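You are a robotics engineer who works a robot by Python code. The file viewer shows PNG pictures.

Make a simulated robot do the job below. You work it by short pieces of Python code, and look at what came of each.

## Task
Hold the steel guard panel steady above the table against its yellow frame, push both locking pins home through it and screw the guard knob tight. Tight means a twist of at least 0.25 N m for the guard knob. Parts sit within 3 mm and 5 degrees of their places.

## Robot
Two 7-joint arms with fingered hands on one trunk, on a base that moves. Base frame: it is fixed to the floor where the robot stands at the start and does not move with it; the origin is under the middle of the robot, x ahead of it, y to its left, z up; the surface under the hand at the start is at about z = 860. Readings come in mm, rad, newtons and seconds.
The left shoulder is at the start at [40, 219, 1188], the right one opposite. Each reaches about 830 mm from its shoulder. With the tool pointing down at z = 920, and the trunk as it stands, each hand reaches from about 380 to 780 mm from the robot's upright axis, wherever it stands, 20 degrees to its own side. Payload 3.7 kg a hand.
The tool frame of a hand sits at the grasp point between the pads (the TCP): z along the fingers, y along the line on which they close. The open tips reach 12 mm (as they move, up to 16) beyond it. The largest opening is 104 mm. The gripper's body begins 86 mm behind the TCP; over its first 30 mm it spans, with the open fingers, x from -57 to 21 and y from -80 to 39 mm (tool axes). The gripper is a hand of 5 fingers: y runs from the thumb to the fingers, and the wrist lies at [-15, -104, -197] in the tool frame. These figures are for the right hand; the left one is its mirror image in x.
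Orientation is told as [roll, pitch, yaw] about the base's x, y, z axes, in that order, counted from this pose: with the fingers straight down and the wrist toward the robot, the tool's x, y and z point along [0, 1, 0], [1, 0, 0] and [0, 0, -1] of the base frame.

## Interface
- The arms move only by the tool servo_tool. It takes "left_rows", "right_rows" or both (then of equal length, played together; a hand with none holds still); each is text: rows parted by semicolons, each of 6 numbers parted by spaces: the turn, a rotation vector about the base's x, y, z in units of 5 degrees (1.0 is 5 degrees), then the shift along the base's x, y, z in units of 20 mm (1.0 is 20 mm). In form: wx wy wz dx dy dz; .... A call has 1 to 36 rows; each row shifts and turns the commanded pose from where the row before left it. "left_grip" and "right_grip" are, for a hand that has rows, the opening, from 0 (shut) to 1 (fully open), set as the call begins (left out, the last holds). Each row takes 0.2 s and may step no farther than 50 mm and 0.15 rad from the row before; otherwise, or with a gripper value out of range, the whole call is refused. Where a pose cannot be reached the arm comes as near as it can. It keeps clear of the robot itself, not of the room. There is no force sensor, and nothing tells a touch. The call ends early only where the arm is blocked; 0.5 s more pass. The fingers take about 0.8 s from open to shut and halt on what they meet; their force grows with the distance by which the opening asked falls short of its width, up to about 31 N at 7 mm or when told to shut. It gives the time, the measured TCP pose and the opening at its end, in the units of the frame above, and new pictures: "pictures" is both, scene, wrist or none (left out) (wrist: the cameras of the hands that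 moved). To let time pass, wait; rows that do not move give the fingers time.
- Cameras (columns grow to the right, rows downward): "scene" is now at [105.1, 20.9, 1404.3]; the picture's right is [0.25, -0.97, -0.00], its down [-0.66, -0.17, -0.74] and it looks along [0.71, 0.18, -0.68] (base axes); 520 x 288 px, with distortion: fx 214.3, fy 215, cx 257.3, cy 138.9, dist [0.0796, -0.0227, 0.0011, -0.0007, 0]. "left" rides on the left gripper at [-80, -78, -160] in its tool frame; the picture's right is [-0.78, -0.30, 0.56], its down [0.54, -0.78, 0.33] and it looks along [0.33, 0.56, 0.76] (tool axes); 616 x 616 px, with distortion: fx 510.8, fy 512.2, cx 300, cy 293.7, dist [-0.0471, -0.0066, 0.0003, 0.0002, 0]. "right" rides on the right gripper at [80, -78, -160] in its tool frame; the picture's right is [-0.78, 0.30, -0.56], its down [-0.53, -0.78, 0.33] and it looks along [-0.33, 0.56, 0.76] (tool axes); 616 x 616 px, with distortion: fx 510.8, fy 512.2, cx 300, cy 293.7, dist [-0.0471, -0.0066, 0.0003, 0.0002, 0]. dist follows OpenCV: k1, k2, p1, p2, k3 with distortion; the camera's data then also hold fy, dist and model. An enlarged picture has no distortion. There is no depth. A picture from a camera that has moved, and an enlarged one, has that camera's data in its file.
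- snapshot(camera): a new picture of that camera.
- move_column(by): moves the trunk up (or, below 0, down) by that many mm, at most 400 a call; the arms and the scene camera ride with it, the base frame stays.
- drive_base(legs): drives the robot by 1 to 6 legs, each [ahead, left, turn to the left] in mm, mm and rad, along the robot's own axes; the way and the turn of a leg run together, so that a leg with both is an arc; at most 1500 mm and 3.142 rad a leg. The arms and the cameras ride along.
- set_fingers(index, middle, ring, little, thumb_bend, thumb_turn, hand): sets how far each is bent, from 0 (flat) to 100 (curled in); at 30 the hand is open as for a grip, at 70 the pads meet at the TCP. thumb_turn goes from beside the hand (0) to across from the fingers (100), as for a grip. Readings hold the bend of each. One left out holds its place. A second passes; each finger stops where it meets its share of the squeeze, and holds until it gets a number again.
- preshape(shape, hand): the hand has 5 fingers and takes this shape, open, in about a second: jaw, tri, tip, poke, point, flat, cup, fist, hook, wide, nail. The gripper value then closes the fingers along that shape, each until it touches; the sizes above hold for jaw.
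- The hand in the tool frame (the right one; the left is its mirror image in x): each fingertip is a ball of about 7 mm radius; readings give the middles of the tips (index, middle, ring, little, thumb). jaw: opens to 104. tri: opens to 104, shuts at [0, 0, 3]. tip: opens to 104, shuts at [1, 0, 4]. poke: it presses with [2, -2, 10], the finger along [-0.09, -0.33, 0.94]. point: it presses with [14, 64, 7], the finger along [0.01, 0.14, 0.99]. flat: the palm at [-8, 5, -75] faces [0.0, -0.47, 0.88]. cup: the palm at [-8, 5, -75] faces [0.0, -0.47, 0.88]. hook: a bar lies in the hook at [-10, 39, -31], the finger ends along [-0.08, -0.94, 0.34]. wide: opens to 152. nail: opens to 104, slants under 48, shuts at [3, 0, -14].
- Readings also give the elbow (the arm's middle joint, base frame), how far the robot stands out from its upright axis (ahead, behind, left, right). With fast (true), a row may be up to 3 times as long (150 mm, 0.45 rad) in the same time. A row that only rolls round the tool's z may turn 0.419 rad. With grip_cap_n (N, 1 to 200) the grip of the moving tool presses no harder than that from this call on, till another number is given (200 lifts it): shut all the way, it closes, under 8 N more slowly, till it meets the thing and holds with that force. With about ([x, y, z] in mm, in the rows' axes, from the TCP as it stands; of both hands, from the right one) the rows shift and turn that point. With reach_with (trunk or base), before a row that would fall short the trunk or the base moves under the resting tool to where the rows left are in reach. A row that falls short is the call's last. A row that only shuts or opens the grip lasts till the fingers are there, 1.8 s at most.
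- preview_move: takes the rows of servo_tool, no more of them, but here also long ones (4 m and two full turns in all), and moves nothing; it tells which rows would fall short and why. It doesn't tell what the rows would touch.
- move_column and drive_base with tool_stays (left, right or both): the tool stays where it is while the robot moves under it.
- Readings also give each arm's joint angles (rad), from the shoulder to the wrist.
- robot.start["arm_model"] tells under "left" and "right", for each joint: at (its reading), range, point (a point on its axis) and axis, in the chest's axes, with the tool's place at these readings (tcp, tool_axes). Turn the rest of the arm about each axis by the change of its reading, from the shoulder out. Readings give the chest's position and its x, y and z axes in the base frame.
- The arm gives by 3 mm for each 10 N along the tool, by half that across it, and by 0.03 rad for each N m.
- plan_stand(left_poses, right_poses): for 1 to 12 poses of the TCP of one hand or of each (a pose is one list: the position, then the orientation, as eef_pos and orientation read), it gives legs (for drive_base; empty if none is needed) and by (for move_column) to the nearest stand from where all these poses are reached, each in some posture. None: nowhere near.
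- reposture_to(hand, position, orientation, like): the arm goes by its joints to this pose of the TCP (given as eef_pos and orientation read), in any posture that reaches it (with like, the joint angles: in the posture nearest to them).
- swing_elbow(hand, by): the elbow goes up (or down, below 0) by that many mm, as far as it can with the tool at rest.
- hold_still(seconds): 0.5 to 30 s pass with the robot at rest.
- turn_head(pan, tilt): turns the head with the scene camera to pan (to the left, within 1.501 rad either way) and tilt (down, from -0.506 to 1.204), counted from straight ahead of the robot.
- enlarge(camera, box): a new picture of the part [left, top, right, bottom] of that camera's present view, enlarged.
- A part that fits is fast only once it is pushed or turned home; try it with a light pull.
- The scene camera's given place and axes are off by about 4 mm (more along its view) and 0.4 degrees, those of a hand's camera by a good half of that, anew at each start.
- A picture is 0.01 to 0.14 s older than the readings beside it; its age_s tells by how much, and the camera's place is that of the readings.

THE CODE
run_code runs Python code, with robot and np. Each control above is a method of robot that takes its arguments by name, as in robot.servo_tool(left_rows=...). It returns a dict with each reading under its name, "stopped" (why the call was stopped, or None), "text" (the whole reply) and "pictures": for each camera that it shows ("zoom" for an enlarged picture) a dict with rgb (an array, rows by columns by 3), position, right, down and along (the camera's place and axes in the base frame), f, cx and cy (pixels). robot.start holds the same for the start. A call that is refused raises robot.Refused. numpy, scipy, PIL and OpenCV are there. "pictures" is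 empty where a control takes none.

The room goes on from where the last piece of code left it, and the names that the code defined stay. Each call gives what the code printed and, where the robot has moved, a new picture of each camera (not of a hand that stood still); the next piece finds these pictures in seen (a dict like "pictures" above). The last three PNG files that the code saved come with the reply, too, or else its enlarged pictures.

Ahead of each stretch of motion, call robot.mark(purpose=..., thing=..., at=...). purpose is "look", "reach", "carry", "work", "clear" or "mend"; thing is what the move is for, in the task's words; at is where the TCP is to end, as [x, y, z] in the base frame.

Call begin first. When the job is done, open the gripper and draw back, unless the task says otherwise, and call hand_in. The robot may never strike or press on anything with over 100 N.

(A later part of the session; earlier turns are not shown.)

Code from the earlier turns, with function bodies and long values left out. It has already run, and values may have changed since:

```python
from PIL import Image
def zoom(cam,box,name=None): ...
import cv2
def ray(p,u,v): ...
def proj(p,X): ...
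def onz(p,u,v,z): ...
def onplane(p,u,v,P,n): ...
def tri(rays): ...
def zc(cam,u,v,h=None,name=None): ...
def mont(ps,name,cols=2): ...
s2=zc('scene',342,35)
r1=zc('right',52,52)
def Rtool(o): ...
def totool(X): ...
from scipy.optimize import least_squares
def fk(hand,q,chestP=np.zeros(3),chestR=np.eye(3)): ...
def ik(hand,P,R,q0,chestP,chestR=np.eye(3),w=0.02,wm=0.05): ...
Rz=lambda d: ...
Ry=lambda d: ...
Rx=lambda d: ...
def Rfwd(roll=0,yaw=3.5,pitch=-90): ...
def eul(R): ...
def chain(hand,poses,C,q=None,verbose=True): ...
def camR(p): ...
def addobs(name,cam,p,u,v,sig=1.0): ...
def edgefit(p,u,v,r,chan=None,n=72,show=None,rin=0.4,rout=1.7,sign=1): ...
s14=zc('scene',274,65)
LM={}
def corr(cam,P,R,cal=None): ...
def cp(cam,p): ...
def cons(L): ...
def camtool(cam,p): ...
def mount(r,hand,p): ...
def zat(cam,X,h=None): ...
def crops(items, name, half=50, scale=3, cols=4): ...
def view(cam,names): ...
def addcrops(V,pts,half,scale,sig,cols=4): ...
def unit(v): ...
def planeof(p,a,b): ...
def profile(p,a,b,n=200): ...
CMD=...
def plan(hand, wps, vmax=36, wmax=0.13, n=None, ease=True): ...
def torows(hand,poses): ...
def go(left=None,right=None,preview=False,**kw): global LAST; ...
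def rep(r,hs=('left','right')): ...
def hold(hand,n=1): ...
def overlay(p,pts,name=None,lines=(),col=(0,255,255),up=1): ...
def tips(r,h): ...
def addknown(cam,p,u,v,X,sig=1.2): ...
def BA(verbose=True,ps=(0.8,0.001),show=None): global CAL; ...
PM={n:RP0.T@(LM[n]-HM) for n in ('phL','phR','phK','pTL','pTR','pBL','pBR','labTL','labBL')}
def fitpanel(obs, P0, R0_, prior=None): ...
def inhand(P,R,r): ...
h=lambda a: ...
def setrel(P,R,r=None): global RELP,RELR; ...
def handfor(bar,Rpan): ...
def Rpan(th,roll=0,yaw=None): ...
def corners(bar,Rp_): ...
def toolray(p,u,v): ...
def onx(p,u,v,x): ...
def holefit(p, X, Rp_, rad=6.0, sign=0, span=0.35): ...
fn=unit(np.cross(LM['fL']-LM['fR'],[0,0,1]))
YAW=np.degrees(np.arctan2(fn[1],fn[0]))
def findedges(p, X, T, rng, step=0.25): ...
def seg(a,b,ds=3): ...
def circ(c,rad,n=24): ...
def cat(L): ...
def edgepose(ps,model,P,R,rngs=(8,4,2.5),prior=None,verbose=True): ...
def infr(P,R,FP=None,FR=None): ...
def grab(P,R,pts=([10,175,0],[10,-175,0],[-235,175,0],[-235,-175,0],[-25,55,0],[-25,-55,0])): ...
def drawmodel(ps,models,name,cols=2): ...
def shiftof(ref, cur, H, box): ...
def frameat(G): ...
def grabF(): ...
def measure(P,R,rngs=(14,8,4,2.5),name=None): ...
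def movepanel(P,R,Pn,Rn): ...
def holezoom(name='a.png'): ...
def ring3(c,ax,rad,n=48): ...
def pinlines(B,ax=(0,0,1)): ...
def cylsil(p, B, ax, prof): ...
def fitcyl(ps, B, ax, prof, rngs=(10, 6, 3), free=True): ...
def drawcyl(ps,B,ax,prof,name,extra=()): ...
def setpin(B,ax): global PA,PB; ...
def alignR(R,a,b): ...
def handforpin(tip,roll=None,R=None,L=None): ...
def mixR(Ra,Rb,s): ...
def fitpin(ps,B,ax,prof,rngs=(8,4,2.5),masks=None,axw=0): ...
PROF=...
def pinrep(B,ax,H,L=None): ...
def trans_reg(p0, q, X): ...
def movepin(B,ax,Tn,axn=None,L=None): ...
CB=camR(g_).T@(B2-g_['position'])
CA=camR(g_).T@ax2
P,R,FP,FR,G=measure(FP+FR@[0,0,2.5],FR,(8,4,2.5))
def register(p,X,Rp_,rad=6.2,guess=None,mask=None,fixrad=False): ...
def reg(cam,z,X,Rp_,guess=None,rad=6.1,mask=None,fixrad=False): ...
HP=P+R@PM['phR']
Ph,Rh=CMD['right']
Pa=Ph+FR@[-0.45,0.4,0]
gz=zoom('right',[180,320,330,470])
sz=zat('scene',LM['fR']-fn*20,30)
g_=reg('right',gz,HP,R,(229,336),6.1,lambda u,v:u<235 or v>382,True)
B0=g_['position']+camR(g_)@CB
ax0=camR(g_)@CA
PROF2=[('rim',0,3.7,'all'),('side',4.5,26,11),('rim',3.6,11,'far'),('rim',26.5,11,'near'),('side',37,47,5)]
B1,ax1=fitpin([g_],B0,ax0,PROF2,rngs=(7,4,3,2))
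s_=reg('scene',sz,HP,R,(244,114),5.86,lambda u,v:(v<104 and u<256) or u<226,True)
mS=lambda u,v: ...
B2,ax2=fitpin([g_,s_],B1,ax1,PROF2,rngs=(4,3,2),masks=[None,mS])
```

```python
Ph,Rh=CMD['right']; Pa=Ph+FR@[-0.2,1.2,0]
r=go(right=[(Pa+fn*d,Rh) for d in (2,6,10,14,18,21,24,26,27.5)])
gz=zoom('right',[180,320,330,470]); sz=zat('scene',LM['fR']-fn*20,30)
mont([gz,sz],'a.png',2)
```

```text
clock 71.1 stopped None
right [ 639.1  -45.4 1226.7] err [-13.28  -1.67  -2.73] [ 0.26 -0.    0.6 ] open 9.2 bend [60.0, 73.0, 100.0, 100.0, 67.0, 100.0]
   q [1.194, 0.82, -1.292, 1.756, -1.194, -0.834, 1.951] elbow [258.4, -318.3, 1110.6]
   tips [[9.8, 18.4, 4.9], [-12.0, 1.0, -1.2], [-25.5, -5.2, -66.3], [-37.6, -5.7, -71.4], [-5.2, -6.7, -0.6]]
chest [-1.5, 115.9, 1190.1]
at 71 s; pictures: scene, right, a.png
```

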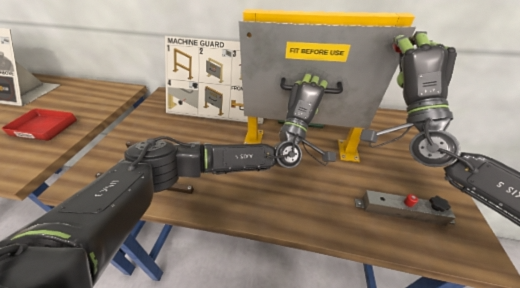

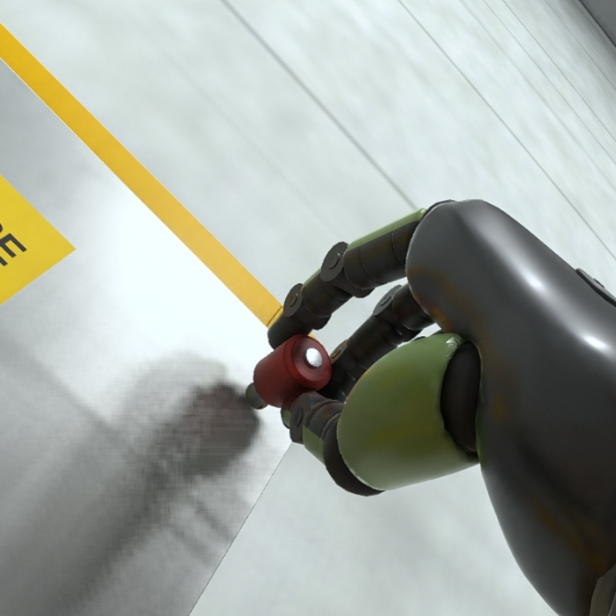

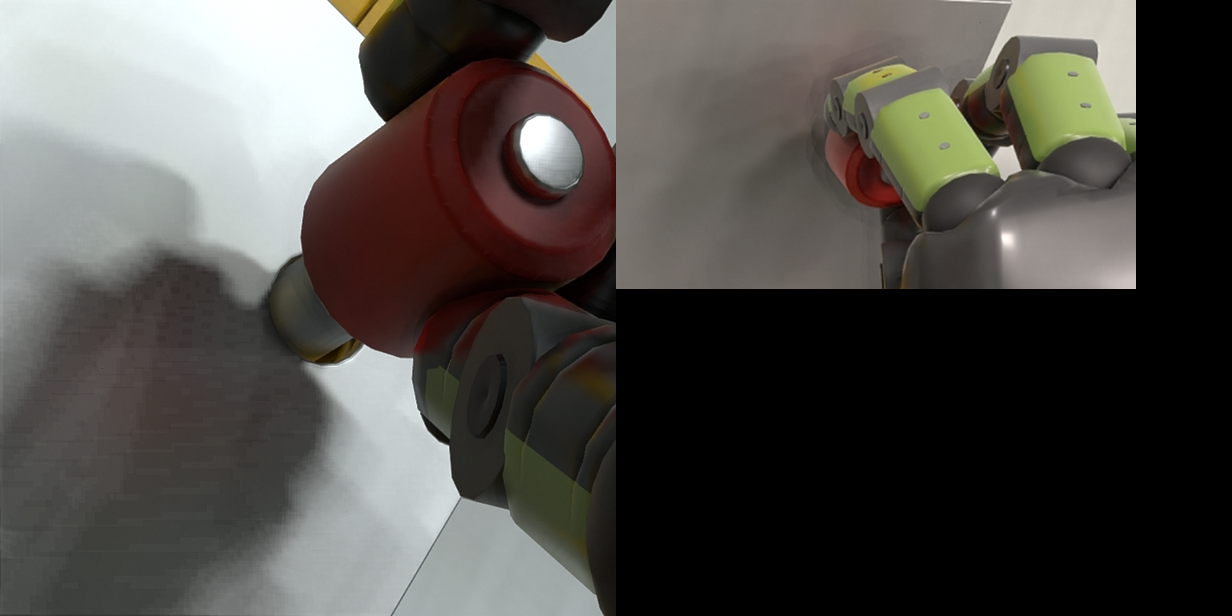

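```python
rep(r,['left'])
P,R,FP,FR,G=measure(FP+FR@[0,0,2.5],FR,(14,8,4,2.5),name='b.png'); inhand(P,R,r)
HP=P+R@PM['phR']
g_=reg('right',gz,HP,R,(321,309),6.1,lambda u,v:u<296 or v>350,True)
o,d=ray(g_,548,152); B0=o+d*(np.linalg.norm(CB)-2); ax0=unit(HP-B0)
PROF3=[('rim',0,3.7,'all'),('side',4.5,26,11),('rim',3.6,11,'far'),('rim',26.5,11,'near')]
B1,ax1=fitpin([g_],B0,ax0,PROF3,rngs=(10,7,4,3,2));pinrep(B1,ax1,HP); print('head', FR.T@(B1-HP))
drawcyl([g_],B1,ax1,PROF2,'a.png',[ring3(HP,fn,6.1)])
```

```text
clock 71.1 stopped None
left [ 662.2  110.3 1113. ] err [-5.56 -1.4   4.19] [ 0.13  0.24 -0.26] open 61.3 bend [90.0, 94.0, 89.0, 80.0, 5.0, 94.0]
   q [1.169, 0.305, -1.534, 1.407, -1.127, -1.133, 1.92] elbow [324.7, 414.0, 1071.9]
   tips [[-1.8, -8.5, -40.4], [10.7, -6.2, -49.6], [25.8, -4.4, -45.7], [32.7, -13.7, -23.0], [-10.3, -77.1, -5.9]]
chest [-1.5, 115.9, 1190.1]
edges 527 median res 0.25
frame shift [-0.16  0.2   0.  ] 0.984 [0.01 0.12 0.  ] 0.982
rot about (up,left,out) [ 0.72  0.01 -0.22]
  phL off (up,left,out) [ 2.76 -0.28  7.08]
  phR off (up,left,out) [ 1.48 -0.25  2.82]
  phK off (up,left,out) [2.12 0.56 4.97]
  corners out [7.39 2.5  7.42 2.53]
panel origin [ 657.79  128.79 1231.76] rot vs table pose (xyz deg) [ 89.94 -86.24 -85.59]
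bar centre in tool [ 11.64   4.84 -48.98] rot in tool (about bar x, y, z) [-1.82 10.23 -8.69]
reg shift mm 0.78 -1.76 rad 6.09 n 36
n [94] median 0.34
tip rel hole (up,left,out) [ -2.25   0.07 -21.94] axis lean (up,left) deg [-4.83 -1.88]
head [ 3.19  2.19 42.3 ]
at 71 s; pictures: b.png, a.png
```

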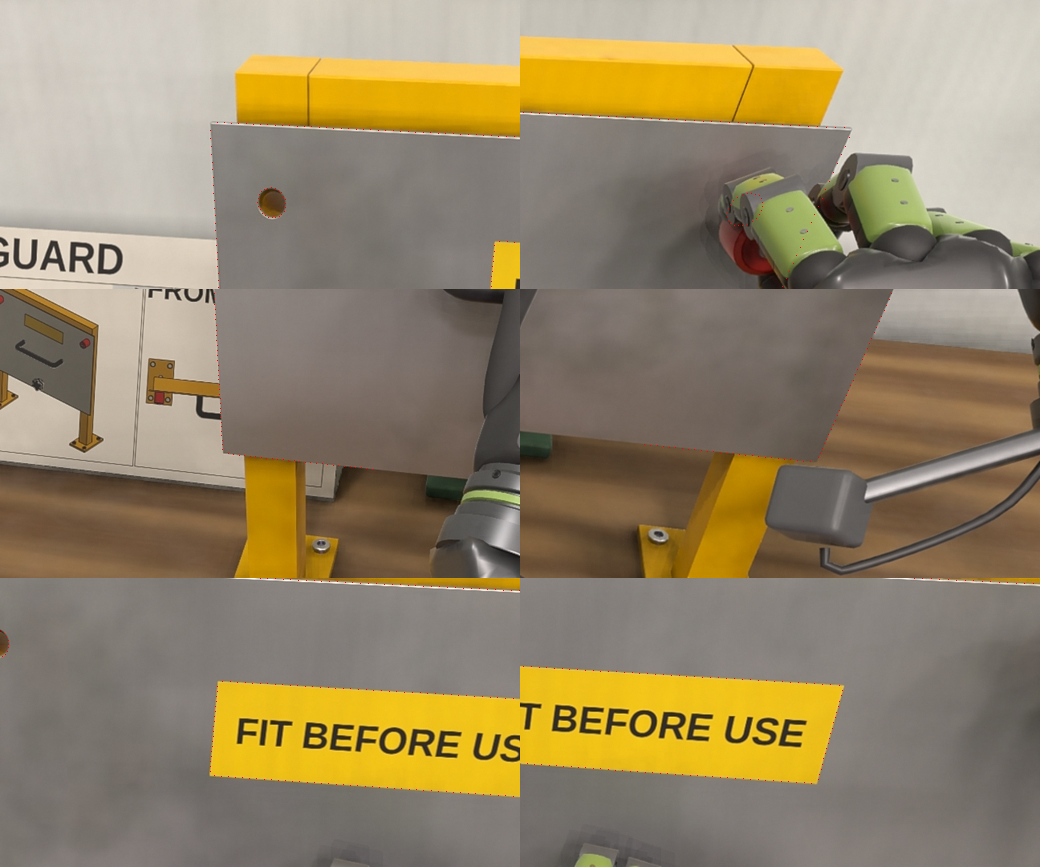

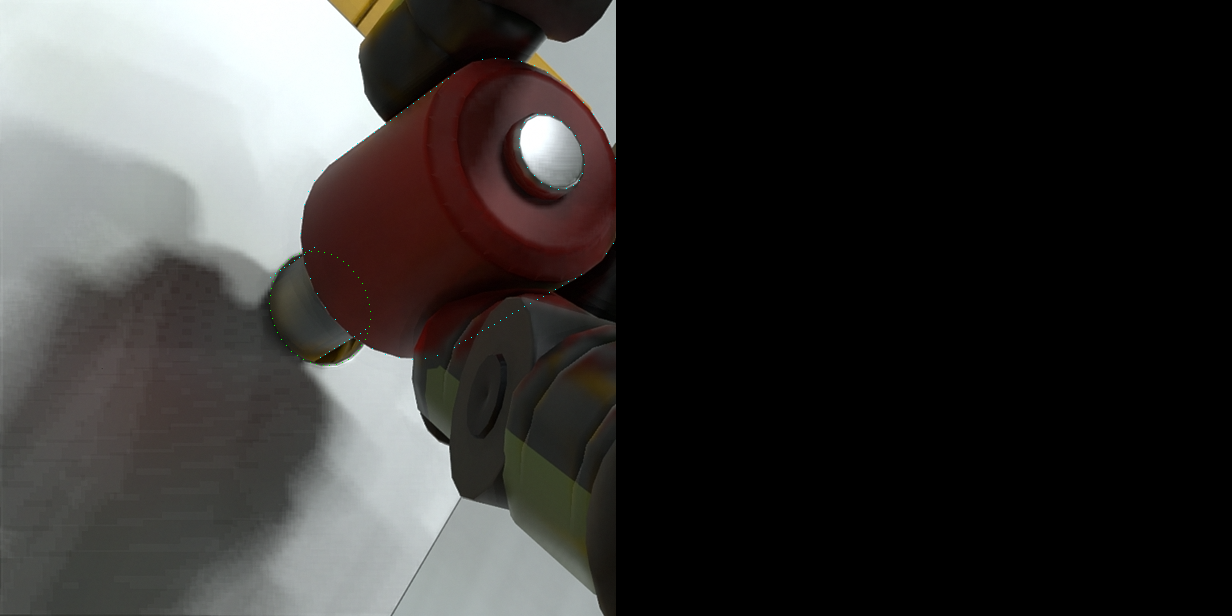

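```python
Ph,Rh=CMD['right']
Pb=Ph-fn*41+Rh@np.array([1.2,2.5,0])
robot.mark(purpose='mend',thing='first locking pin',at=Pb.tolist())
r=go(right=[(Ph-fn*d,Rh) for d in (5,10,13,14)]+[(Ph-fn*26,Rh),(Pb+fn*4,Rh),(Pb,Rh)],right_grip=0.4)
r=go(right=hold('right',1),right_grip=0)
P,R,FP,FR,G=measure(P,R,(10,6,4,2.5)); inhand(P,R,r)
gz=zoom('right',[190,300,360,470]); sz=zat('scene',LM['fR']-fn*30,30)
mont([overlay(cp('right',gz),tips(r,'right')),sz],'a.png',2)
```

```text
clock 72.9 stopped None
right [ 611.1  -45.8 1230.5] err [-0.07 -1.27 -1.03] [ 0.31  0.23 -0.06] open 42.1 bend [54.0, 54.0, 95.0, 97.0, 53.0, 100.0]
   q [1.187, 0.895, -1.297, 1.911, -1.119, -0.887, 1.857] elbow [239.7, -335.7, 1114.0]
   tips [[9.7, 28.0, 4.3], [-8.8, 28.4, 3.4], [-24.9, -6.6, -55.1], [-35.5, -8.2, -63.2], [-0.1, -27.5, 2.7]]
chest [4.7, 119.1, 1188.8]
clock 75.0 stopped None
right [ 611.2  -45.6 1230.5] err [ 0.03 -1.07 -1.03] [ 0.31  0.23 -0.06] open 0.0 bend [70.0, 71.0, 95.0, 96.0, 70.0, 100.0]
   q [1.187, 0.895, -1.297, 1.909, -1.121, -0.887, 1.857] elbow [239.7, -335.7, 1114.0]
   tips [[8.8, 4.3, 4.2], [-8.5, 3.4, 4.1], [-24.9, -6.6, -55.1], [-36.8, -8.8, -62.3], [0.2, -7.5, 3.1]]
chest [4.7, 119.0, 1188.8]
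edges 525 median res 0.23
frame shift [-0.22  0.23  0.  ] 0.989 [0.01 0.09 0.  ] 0.994
rot about (up,left,out) [ 0.03  0.02 -0.03]
  phL off (up,left,out) [ 1.09 -0.24  2.66]
  phR off (up,left,out) [ 0.91 -0.24  2.51]
  phK off (up,left,out) [ 1.   -0.13  2.67]
  corners out [2.66 2.49 2.77 2.6 ]
panel origin [ 660.15  128.96 1230.61] rot vs table pose (xyz deg) [ 89.65 -86.44 -85.99]
bar centre in tool [ 11.9    5.77 -50.09] rot in tool (about bar x, y, z) [-2.08  9.65 -8.77]
at 75 s; pictures: scene, right, a.png
```

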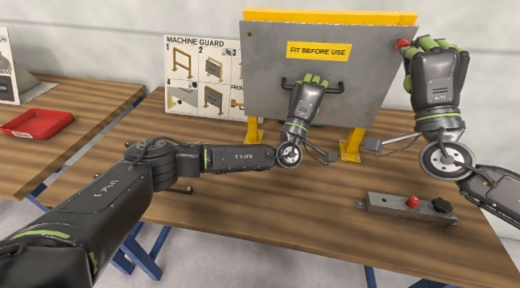

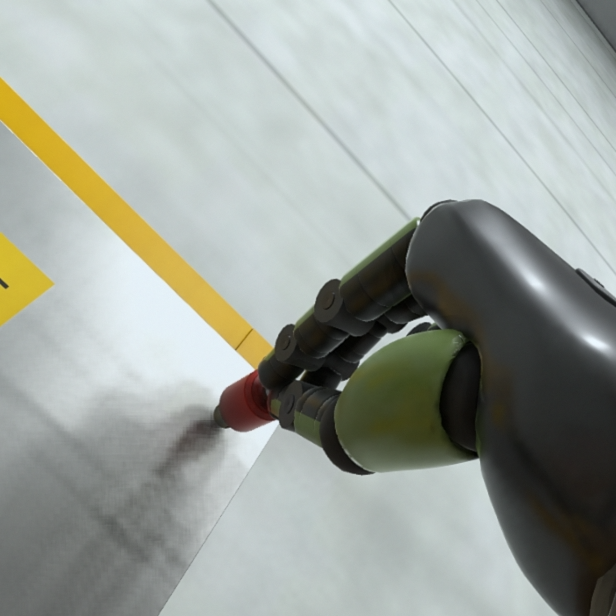

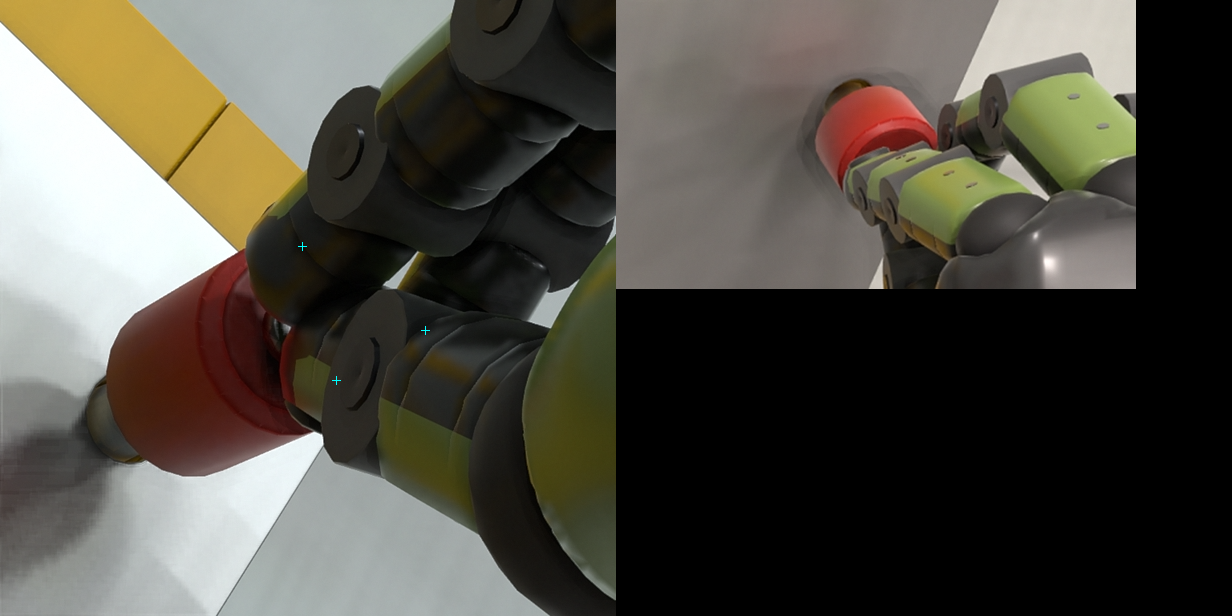

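```python
HP=P+R@PM['phR']
p0=cp('right',gz)
g_=reg('right',gz,HP,R,(127,416),6.1,lambda u,v:u<104 or (v>452 and u<140),True)
s_=reg('scene',sz,HP,R,(235,101),5.86,lambda u,v:v<88 or (u<215 and v<110),True)
PROF4=[('side',4.5,26,11),('rim',26.5,11,'near')]
B1,ax1=fitpin([g_,s_],HP-fn*42.3+FR@[-1,0,0],fn,PROF4,rngs=(10,7,4,3,2),masks=[lambda u,v:u<240 or v>425,lambda u,v:v<140 or u<225]);pinrep(B1,ax1,HP); print('head', FR.T@(B1-HP))
# tips through the same (registered) camera
off=g_['position']-p0['position']; T=[t+off for t in tips(r,'right')]
cen=(T[0]+T[1]+T[4])/3; print('tips centroid rel hole',FR.T@(cen-HP),'off',FR.T@off)
drawcyl([g_,s_],B1,ax1,PROF4,'a.png',[ring3(HP,fn,6.1)]+[ring3(t,t-g_['position'],7) for t in (T[0],T[1],T[4])])
```

```text
reg shift mm 1.95 -1.02 rad 6.1 n 29
reg shift mm 0.26 -0.19 rad 5.86 n 28
n [64, 64] median 0.35
tip rel hole (up,left,out) [ -0.86   0.24 -19.66] axis lean (up,left) deg [-0.01 -0.99]
head [-0.85  1.35 44.83]
tips centroid rel hole [-1.37 -0.23 54.74] off [-1.43  0.6  -1.44]
at 75 s; pictures: a.png
```

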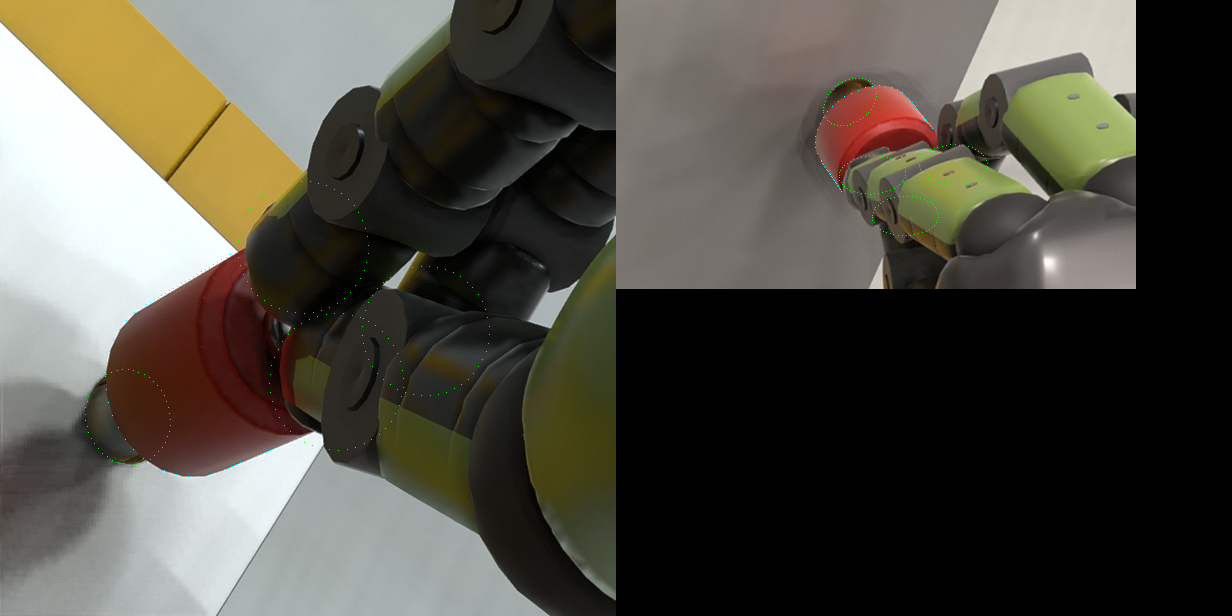

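```python
Ph,Rh=CMD['right']; Pa=Ph+FR@[0.2,1.0,0]
robot.mark(purpose='work',thing='first locking pin',at=(Pa+fn*26).tolist())
r=go(right=[(Pa+fn*d,Rh) for d in (3,6,9,12,15,17)])
gz=zoom('right',[190,300,360,470]); sz=zat('scene',LM['fR']-fn*25,30)
mont([gz,sz],'a.png',2)
```

```text
clock 76.6 stopped None
right [ 620.3  -42.2 1234. ] err [-7.77  0.26  2.27] [ 0.18 -0.12  0.44] open 0.0 bend [72.0, 75.0, 100.0, 100.0, 78.0, 100.0]
   q [1.194, 0.864, -1.29, 1.859, -1.138, -0.862, 1.88] elbow [249.0, -329.7, 1114.4]
   tips [[8.0, -1.2, 1.3], [-9.9, -8.4, -3.3], [-25.0, -5.0, -64.3], [-37.0, -6.3, -70.6], [-0.2, 5.8, -1.7]]
chest [1.7, 118.7, 1188.6]
at 77 s; pictures: scene, right, a.png
```

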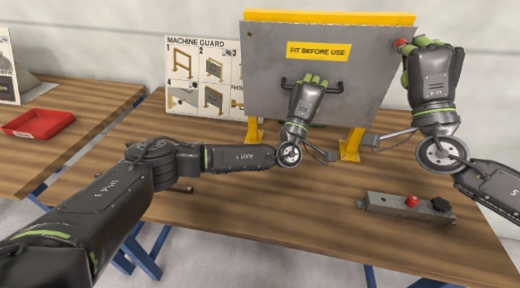

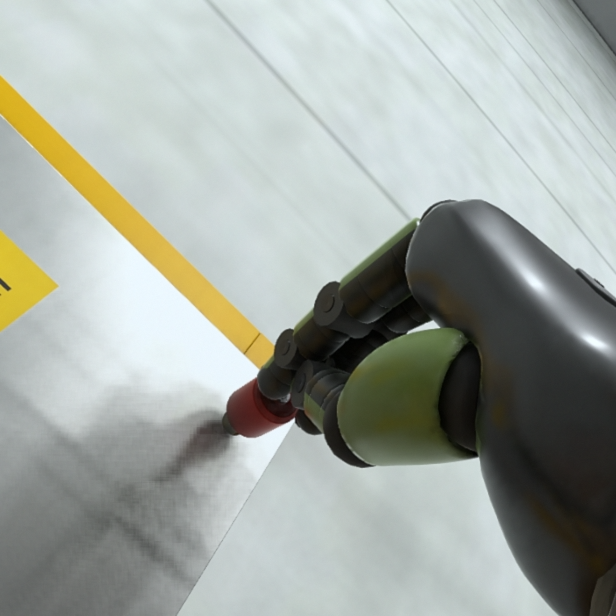

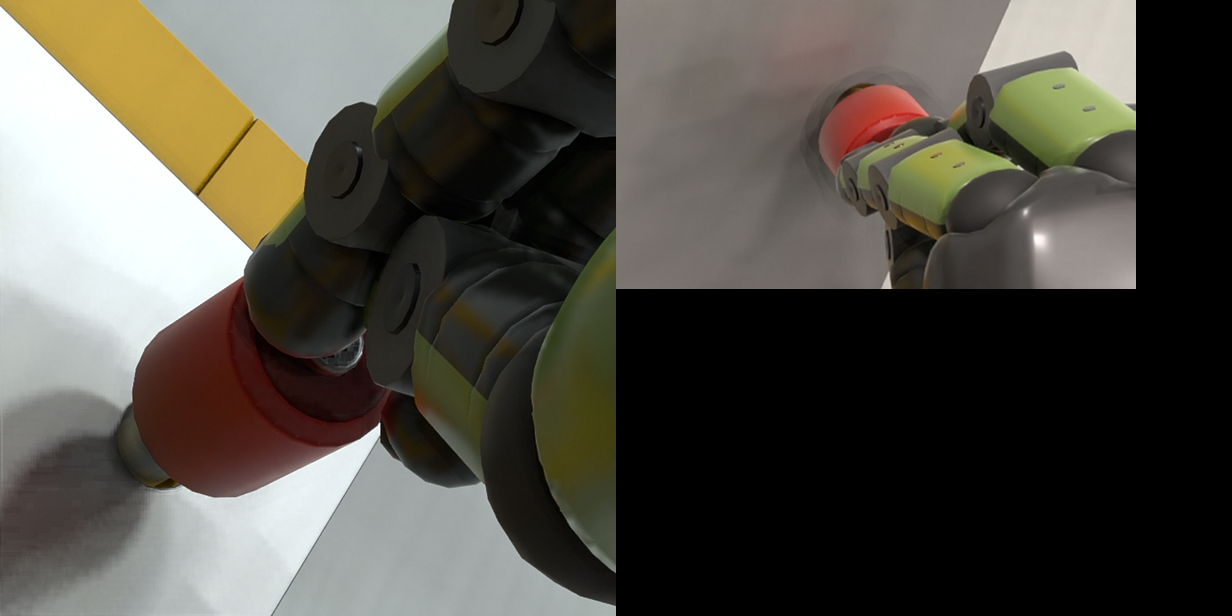

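```python
P,R,FP,FR,G=measure(P,R,(10,6,4,2.5))
HP=P+R@PM['phR']
g_=reg('right',gz,HP,R,(157,441),6.1,lambda u,v:u<130 or (v>478 and u<172),True)
s_=cp('scene',sz); s_['position']=s_['position']-s_['right']*0.25+s_['down']*0.19
B1,ax1=fitpin([g_,s_],HP-fn*42.3+FR@[-1,0,0],fn,PROF4,rngs=(10,7,4,3,2),masks=[lambda u,v:u<240 or v>425,lambda u,v:v<116 or u<222]);pinrep(B1,ax1,HP); print('head', FR.T@(B1-HP))
drawcyl([g_,s_],B1,ax1,PROF4+[('rim',0,3.7,'all'),('rim',3.6,11,'near')],'a.png',[ring3(HP,fn,6.1)])
Image.fromarray(zc('right',230,422,22)['rgb']).save('b.png')
```

```text
edges 528 median res 0.25
frame shift [-0.11  0.28  0.  ] 0.99 [ 0.12 -0.02  0.  ] 0.996
rot about (up,left,out) [ 0.34 -0.1  -0.1 ]
  phL off (up,left,out) [ 2.06 -0.2   5.36]
  phR off (up,left,out) [ 1.5  -0.2   3.35]
  phK off (up,left,out) [1.78 0.17 3.97]
  corners out [5.56 3.26 5.07 2.76]
reg shift mm 2.09 -0.96 rad 6.1 n 27
n [59, 50] median 0.26
tip rel hole (up,left,out) [ -1.57   0.26 -21.23] axis lean (up,left) deg [-1.78 -2.  ]
head [ 0.43  2.51 43.2 ]
at 77 s; pictures: a.png, b.png
```

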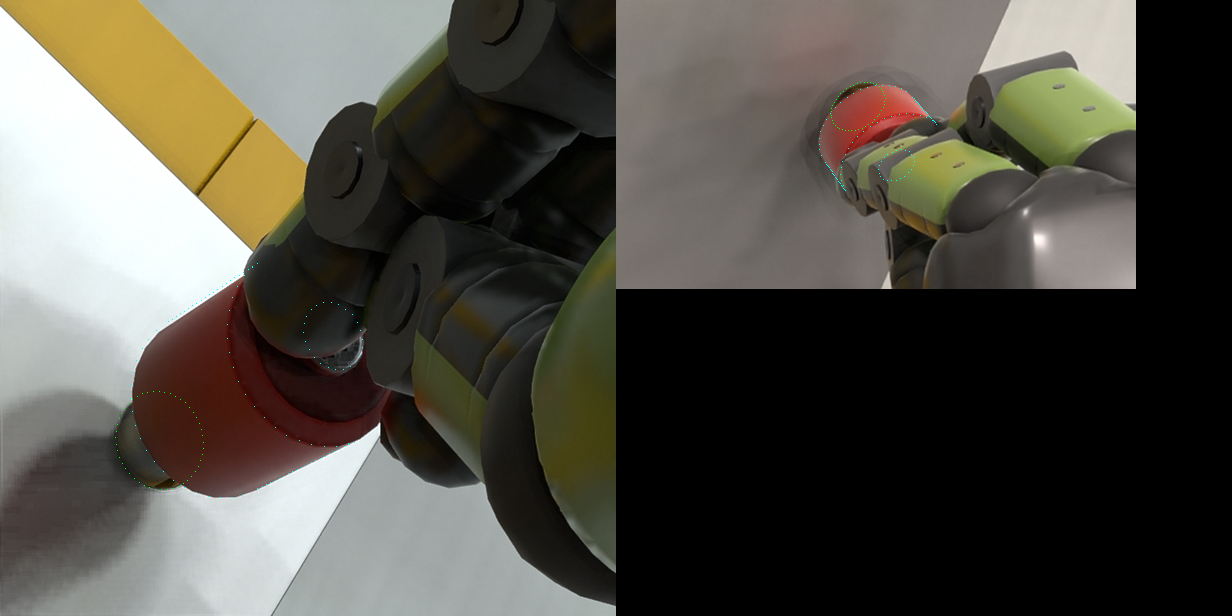

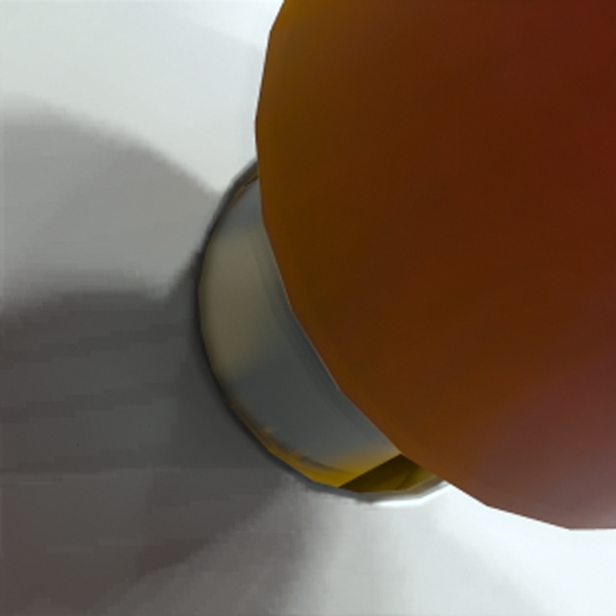

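```python
Pl,Rl=CMD['left']; Ph,Rh=CMD['right']
r=go(left=[(Pl+FR@[-d,0,0],Rl) for d in (1.2,2.5,2.5)],right=[(Ph+FR@[-2*s,-2*s,0],Rh) for s in (0.5,1,1)])
def pinstate(guess=None,name='a.png',mg=None,ms=None):
    global P,R,FP,FR,HP,g_,s_
    P,R,FP,FR,G=measure(P,R,(10,6,4,2.5)); HP=P+R@PM['phR']
    gz=zoom('right',[190,300,360,470]); sz=zat('scene',LM['fR']-fn*25,30); mont([gz,sz],name); return gz,sz
gz,sz=pinstate()
```

```text
clock 77.5 stopped None
left [ 663.8  111.3 1109.5] err [-3.96 -0.39  3.19] [ 0.01  0.24 -0.55] open 61.5 bend [90.0, 94.0, 89.0, 80.0, 6.0, 94.0]
   q [1.166, 0.305, -1.534, 1.405, -1.133, -1.136, 1.925] elbow [322.3, 414.1, 1068.9]
   tips [[-1.8, -8.5, -40.4], [10.7, -6.2, -49.6], [25.8, -4.4, -45.7], [32.7, -13.7, -23.0], [-9.6, -75.8, -5.8]]
right [ 620.4  -42.2 1232.7] err [-7.8   2.26  2.97] [ 0.21 -0.2   0.51] open 0.0 bend [72.0, 75.0, 100.0, 100.0, 78.0, 100.0]
   q [1.19, 0.862, -1.29, 1.85, -1.148, -0.86, 1.892] elbow [248.6, -328.8, 1114.0]
   tips [[8.6, -1.1, 4.1], [-9.9, -8.4, -3.3], [-25.9, -5.2, -66.3], [-37.0, -6.3, -70.6], [-0.2, 5.8, -1.7]]
chest [1.2, 118.8, 1188.6]
edges 551 median res 0.26
frame shift [-0.24  0.26  0.  ] 0.989 [0.11 0.15 0.  ] 0.993
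rot about (up,left,out) [ 0.03 -0.37  0.25]
  phL off (up,left,out) [-0.64  1.5   4.36]
  phR off (up,left,out) [0.83 1.51 4.17]
  phK off (up,left,out) [0.11 0.56 2.86]
  corners out [4.57 4.34 2.78 2.55]
at 77 s; pictures: scene, a.png
```

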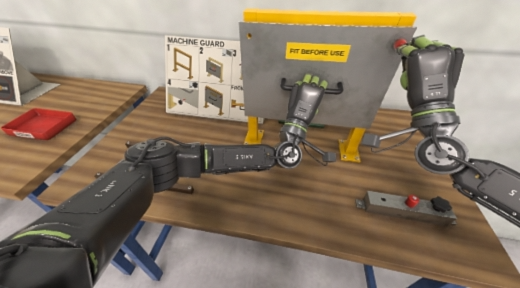

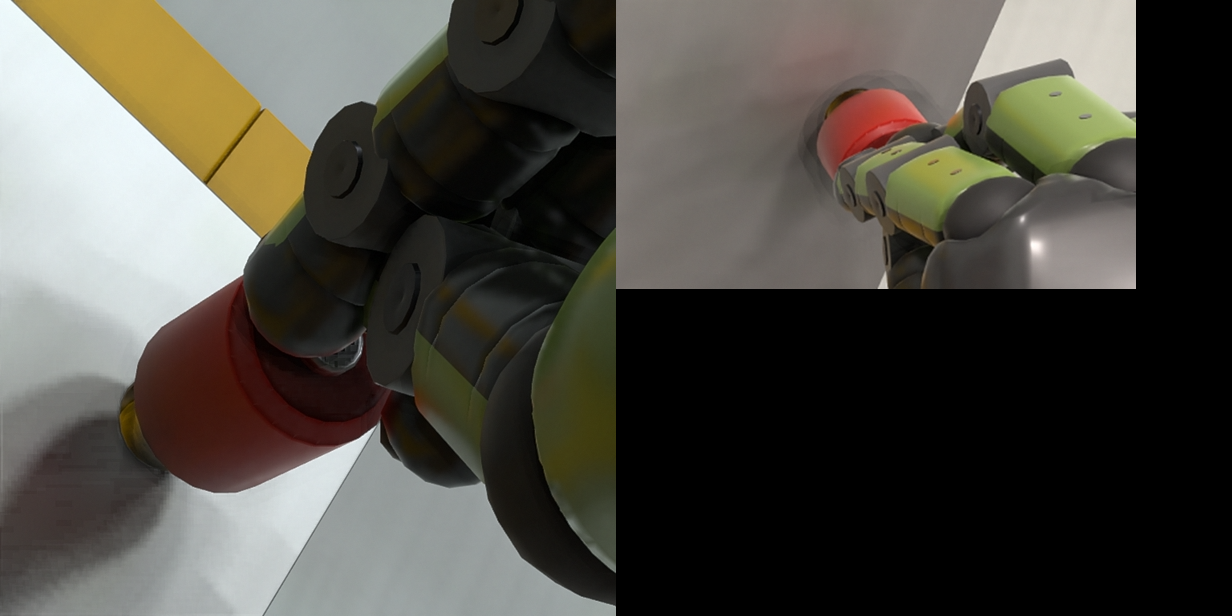

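```python
g_=reg('right',gz,HP,R,(162,424),6.1,lambda u,v:u<133 or (v>455 and u<160),True)
s_=cp('scene',sz); s_['position']=s_['position']-s_['right']*0.25+s_['down']*0.19
B1,ax1=fitpin([g_,s_],B1,ax1,PROF4,rngs=(10,7,4,3,2),masks=[lambda u,v:u<240 or v>425,lambda u,v:v<118 or u<220]);HF=FP+FR@(PM['phR']+[0,0,2.6]);pinrep(B1,ax1,HF); print('head', FR.T@(B1-HF))
drawcyl([g_,s_],B1,ax1,PROF4+[('rim',0,3.7,'all'),('rim',3.6,11,'near')],'a.png',[ring3(HP,fn,6.1)])
# look again at the bore and the pin from earlier pictures
mont([cv2.resize(s2['rgb'][120:200,225:305],(480,480),interpolation=cv2.INTER_CUBIC),cv2.resize(r1['rgb'][60:260,190:390],(480,480),interpolation=cv2.INTER_CUBIC),cv2.resize(s14['rgb'][30:110,0:80],(480,480),interpolation=cv2.INTER_CUBIC)],'b.png',3)
zi=zc('scene',248,54,12,'c.png')
```

```text
reg shift mm 3.48 -2.08 rad 6.1 n 22
n [59, 48] median 0.23
tip rel hole (up,left,out) [ -0.64  -0.3  -22.33] axis lean (up,left) deg [-1.01 -2.18]
head [ 0.5   2.16 42.11]
at 77 s; pictures: a.png, b.png, c.png
```

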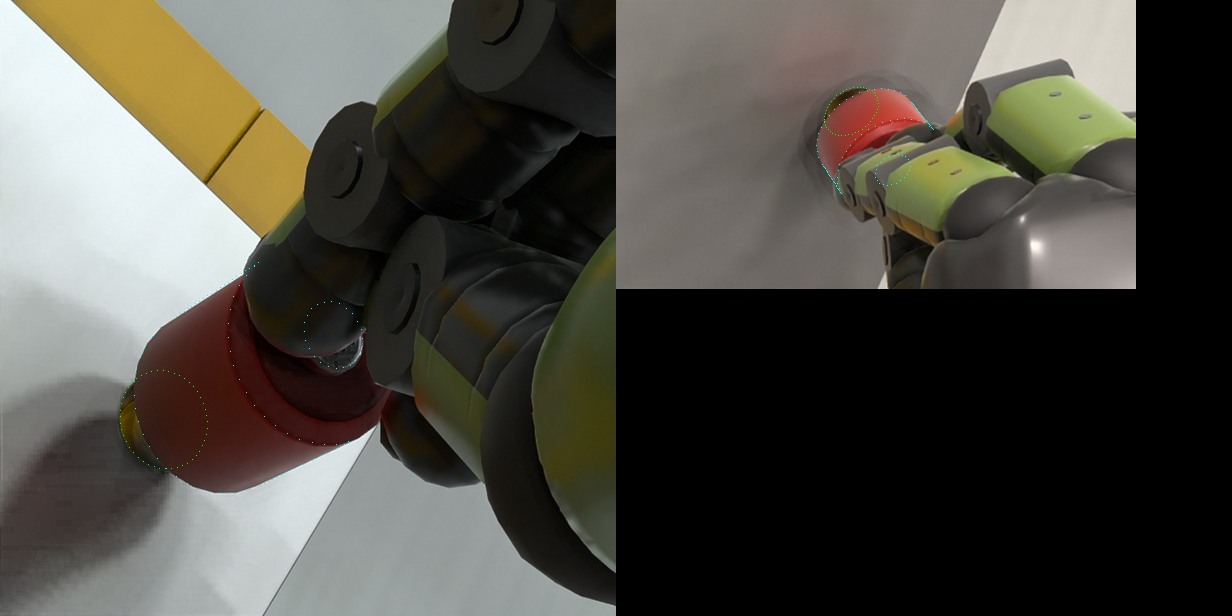

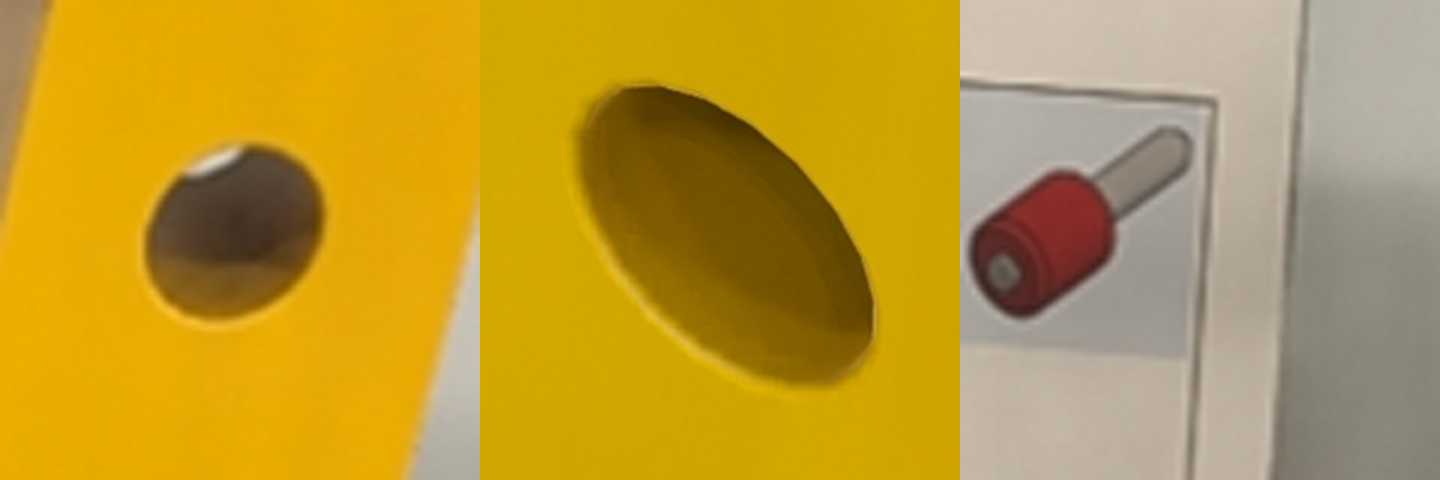

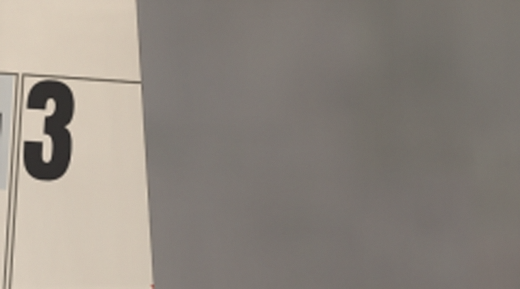

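```python
PK=np.array([2,-2,10.]); PD=unit([-0.09,-0.33,0.94])
C=np.array(r['chest position']); q=np.array(r['right_joint angles']); CH=r
def pokepose(H,out,roll):
    Rk=Rfwd(roll,YAW); Rk=alignR(Rk,Rk@PD,fn); return H-fn*out-Rk@PK,Rk
Pl,Rl=CMD['left']; print('left cam',Pl+Rl@[-80,-78,-160],'left wrist',Pl+Rl@[15,-104,-197])
for roll in (-15,-30,-45,-60):
    p_,R_=pokepose(HF,28,roll); print(roll,'cam',p_+R_@[80,-78,-160]); chain('right',[('poke',p_,R_)],C,q)
```

```text
left cam [ 498.57   60.01 1023.92] left wrist [ 470.58  160.94 1013.88]
-15 cam [ 499.74  -23.21 1088.81]
poke       err 0.00 [ 1.14  0.78 -1.29  1.55 -1.71 -0.96  2.43] elbow [ 259. -309. 1095.] wrist [ 489. -128. 1080.]
-30 cam [ 502.11  -60.6  1086.37]
poke       err 0.00 [ 1.33  0.87 -1.49  1.55 -1.81 -0.87  2.48] elbow [ 252. -330. 1139.] wrist [ 491. -164. 1104.]
-45 cam [ 504.44  -97.34 1093.71]
poke       err 0.00 [ 1.55  0.93 -1.71  1.54 -1.94 -0.78  2.56] elbow [ 244. -342. 1182.] wrist [ 493. -193. 1137.]
-60 cam [ 506.56 -130.94 1110.33]
poke       err 0.00 [ 1.8   0.94 -1.95  1.52 -2.1  -0.71  2.66] elbow [ 238. -345. 1228.] wrist [ 494. -212. 1177.]
at 77 s; pictures: none, as the robot has not moved
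```

```python
Pl,Rl=CMD['left']; Ph,Rh=CMD['right']
pk=pokepose(HF,60,-25)
robot.mark(purpose='mend',thing='first locking pin',at=pk[0].tolist())
pr=plan('right',[(Ph-fn*20,Rh),pk],vmax=10,wmax=0.1)
r=go(left=[(Pl+FR@[d,0,0],Rl) for d in (0.7,1.4)],right=pr)
r=robot.preshape(shape='poke',hand='right'); rep(r,['right'])
gz,sz=pinstate()
mont([overlay(cp('right',gz),tips(r,'right')),overlay(cp('scene',sz),tips(r,'right'))],'a.png')
```

```text
clock 79.4 stopped None
left [ 665.   111.2 1108.8] err [-2.76 -0.5   1.09] [ 0.01  0.52 -0.53] open 61.6 bend [90.0, 94.0, 89.0, 80.0, 5.0, 94.0]
   q [1.166, 0.311, -1.532, 1.424, -1.126, -1.138, 1.908] elbow [323.3, 415.3, 1068.1]
   tips [[-1.8, -8.5, -40.4], [10.7, -6.2, -49.6], [25.8, -4.4, -45.7], [33.1, -15.3, -22.2], [-10.3, -77.9, -6.2]]
right [ 601.5  -50.7 1228. ] err [ 0.17 -2.65 -1.85] [0.24 0.33 0.15] open 0.0 bend [71.0, 75.0, 100.0, 100.0, 78.0, 100.0]
   q [1.19, 0.942, -1.353, 1.731, -1.74, -0.874, 2.368] elbow [230.1, -343.9, 1120.6]
   tips [[8.6, -1.1, 4.1], [-9.9, -8.4, -3.3], [-25.9, -5.2, -66.3], [-37.0, -6.3, -70.6], [-0.2, 5.8, -1.7]]
chest [6.1, 117.9, 1189.2]
clock 81.0 stopped None
right [ 601.5  -50.5 1228. ] err [ 0.17 -2.45 -1.85] [0.3  0.43 0.31] open 0.0 bend [71.0, 91.0, 91.0, 92.0, 100.0, 94.0]
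   q [1.19, 0.942, -1.353, 1.731, -1.738, -0.874, 2.367] elbow [228.1, -341.9, 1119.6]
   tips [[2.8, 2.1, 3.8], [-9.1, -2.9, -43.7], [-25.0, -7.8, -48.9], [-37.7, -8.2, -55.8], [10.6, 1.2, -38.6]]
chest [6.1, 117.9, 1189.2]
edges 546 median res 0.24
frame shift [-0.24  0.24  0.  ] 0.988 [0.01 0.05 0.  ] 0.997
rot about (up,left,out) [0.01 0.02 0.25]
  phL off (up,left,out) [-1.38  1.14  2.67]
  phR off (up,left,out) [0.11 1.14 2.59]
  phK off (up,left,out) [-0.63  0.18  2.7 ]
  corners out [2.67 2.57 2.76 2.66]
at 81 s; pictures: scene, right, a.png
```

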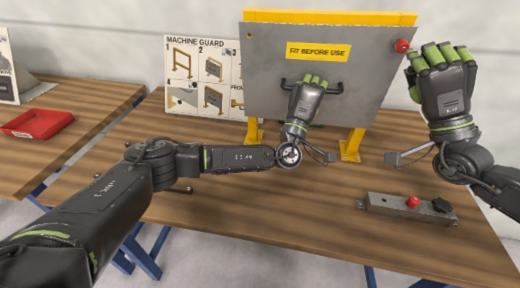

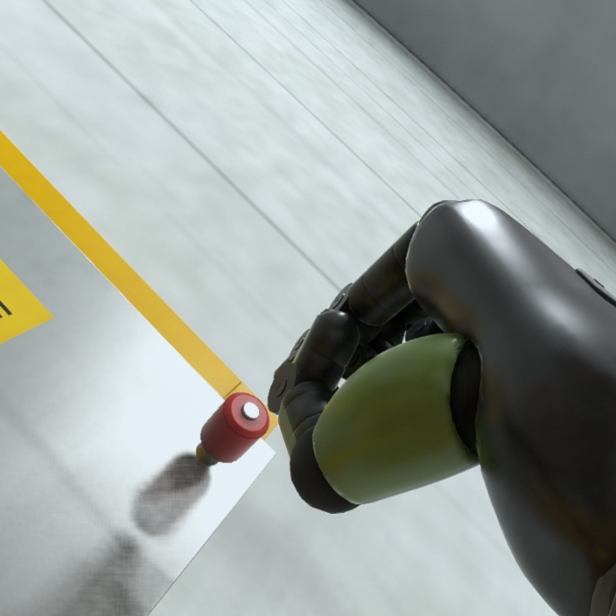

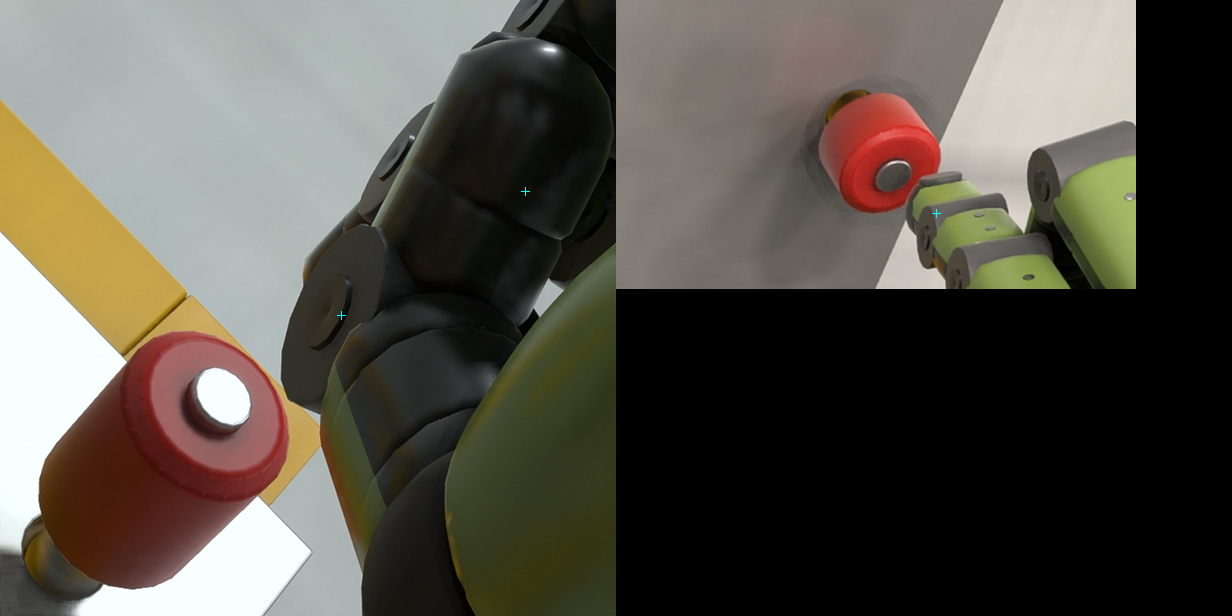

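```python
p0=cp('right',gz)
g_=reg('right',gz,HP,R,(67,555),6.1,lambda u,v:u<38 or (v>585 and u<95),True)
s_=reg('scene',sz,HP,R,(234,110),5.86,lambda u,v:(v<97 and u<245) or (u<213 and v<118),True)
HF=FP+FR@(PM['phR']+[0,0,2.6])
B,e=tri([ray(g_,223,396),ray(s_,893-616,175)]);print(e)
B1,ax1=fitpin([g_,s_],B,fn,PROF3,rngs=(7,4,3,2));pinrep(B1,ax1,HF); print('head', FR.T@(B1-HF))
off=g_['position']-p0['position']; T=tips(r,'right')[0]
print('tip by readings',FR.T@(T-HF),'via cam',FR.T@(T+off-HF), 'cmd',FR.T@(CMD['right'][0]+CMD['right'][1]@[2.8,2.1,3.8]-HF))
drawcyl([g_,s_],B1,ax1,PROF3,'a.png',[ring3(T,T-g_['position'],7),ring3(T,T-s_['position'],7)])
```

```text
reg shift mm 1.95 -1.66 rad 6.1 n 32
reg shift mm 0.37 -0.22 rad 5.86 n 15
[0.08649808459079002, 0.0864980845908052]
n [108, 108] median 0.38
tip rel hole (up,left,out) [ -0.49  -0.08 -22.28] axis lean (up,left) deg [ 0.17 -1.44]
head [-0.69  1.54 42.2 ]
tip by readings [-0.19 -1.46 67.25] via cam [-1.56 -1.26 65.29] cmd [ 1.66  0.98 67.25]
at 81 s; pictures: a.png
```

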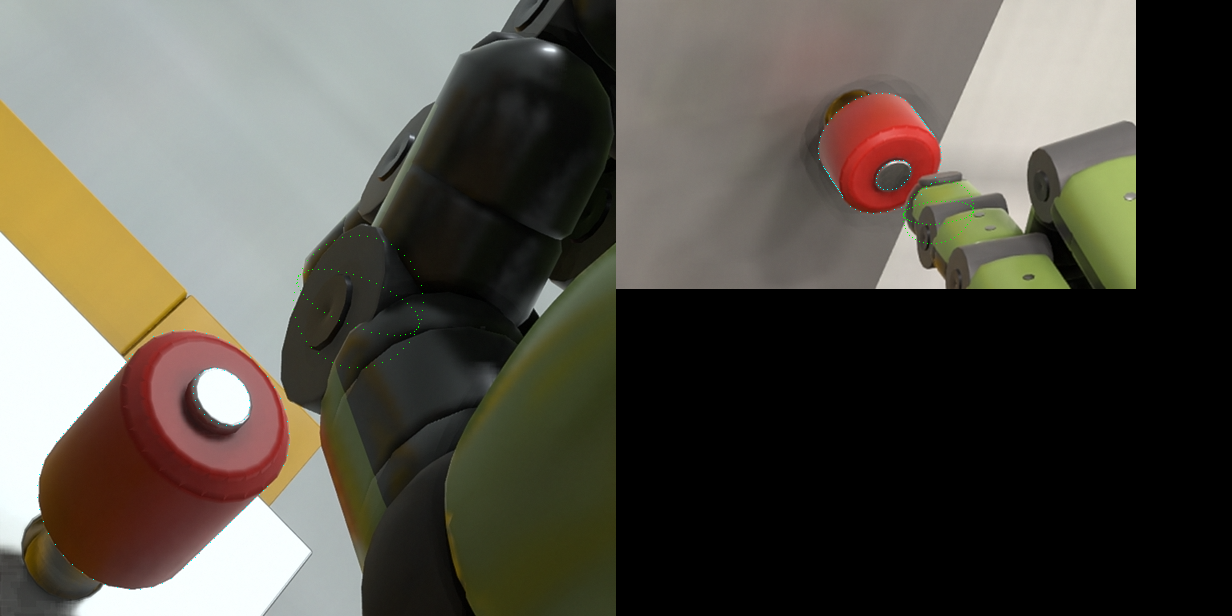

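```python
Pl,Rl=CMD['left']; Ph,Rh=CMD['right']; Pa=Ph+FR@[-1.5,1.8,0]
robot.mark(purpose='work',thing='first locking pin',at=(Pa+fn*33).tolist())
ds=[5,11,16,19,22,25,28,31,33]
ov=lambda d:max(0,d-17)
r=go(right=[(Pa+fn*d+FR@[-0.15*ov(d),-0.06*ov(d),0],Rh) for d in ds],left=[(Pl+FR@[-0.06*ov(d),-0.8*min(1,d/16),-0.14*ov(d)],Rl) for d in ds])
gz,sz=pinstate()
```

```text
clock 83.2 stopped None
left [ 665.6  109.6 1110.7] err [-4.45 -1.44  3.95] [ 0.02  0.48 -0.59] open 61.6 bend [90.0, 94.0, 89.0, 80.0, 5.0, 94.0]
   q [1.166, 0.298, -1.532, 1.401, -1.129, -1.131, 1.922] elbow [324.4, 410.9, 1071.1]
   tips [[-1.8, -8.5, -40.4], [10.7, -6.2, -49.6], [25.8, -4.4, -45.7], [33.1, -15.3, -22.2], [-10.3, -77.9, -6.2]]
right [ 627.8  -46.8 1227.9] err [-6.41 -1.67  1.95] [ 0.36 -0.12  0.32] open 0.0 bend [71.0, 93.0, 95.0, 96.0, 100.0, 100.0]
   q [1.216, 0.857, -1.365, 1.581, -1.798, -0.883, 2.454] elbow [251.8, -324.6, 1116.4]
   tips [[2.0, 2.1, 1.8], [-9.2, -3.1, -47.0], [-24.7, -7.3, -55.1], [-36.4, -8.6, -61.4], [6.3, -3.2, -41.2]]
chest [2.7, 117.6, 1190.0]
edges 553 median res 0.24
frame shift [-0.17  0.25  0.  ] 0.988 [0.03 0.09 0.  ] 0.994
rot about (up,left,out) [0.05 0.02 0.44]
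  phL off (up,left,out) [-1.54 -0.48  2.72]
  phR off (up,left,out) [ 1.09 -0.47  2.45]
  phK off (up,left,out) [-0.22 -2.17  2.66]
  corners out [2.73 2.42 2.82 2.51]
at 83 s; pictures: scene, right, a.png
```

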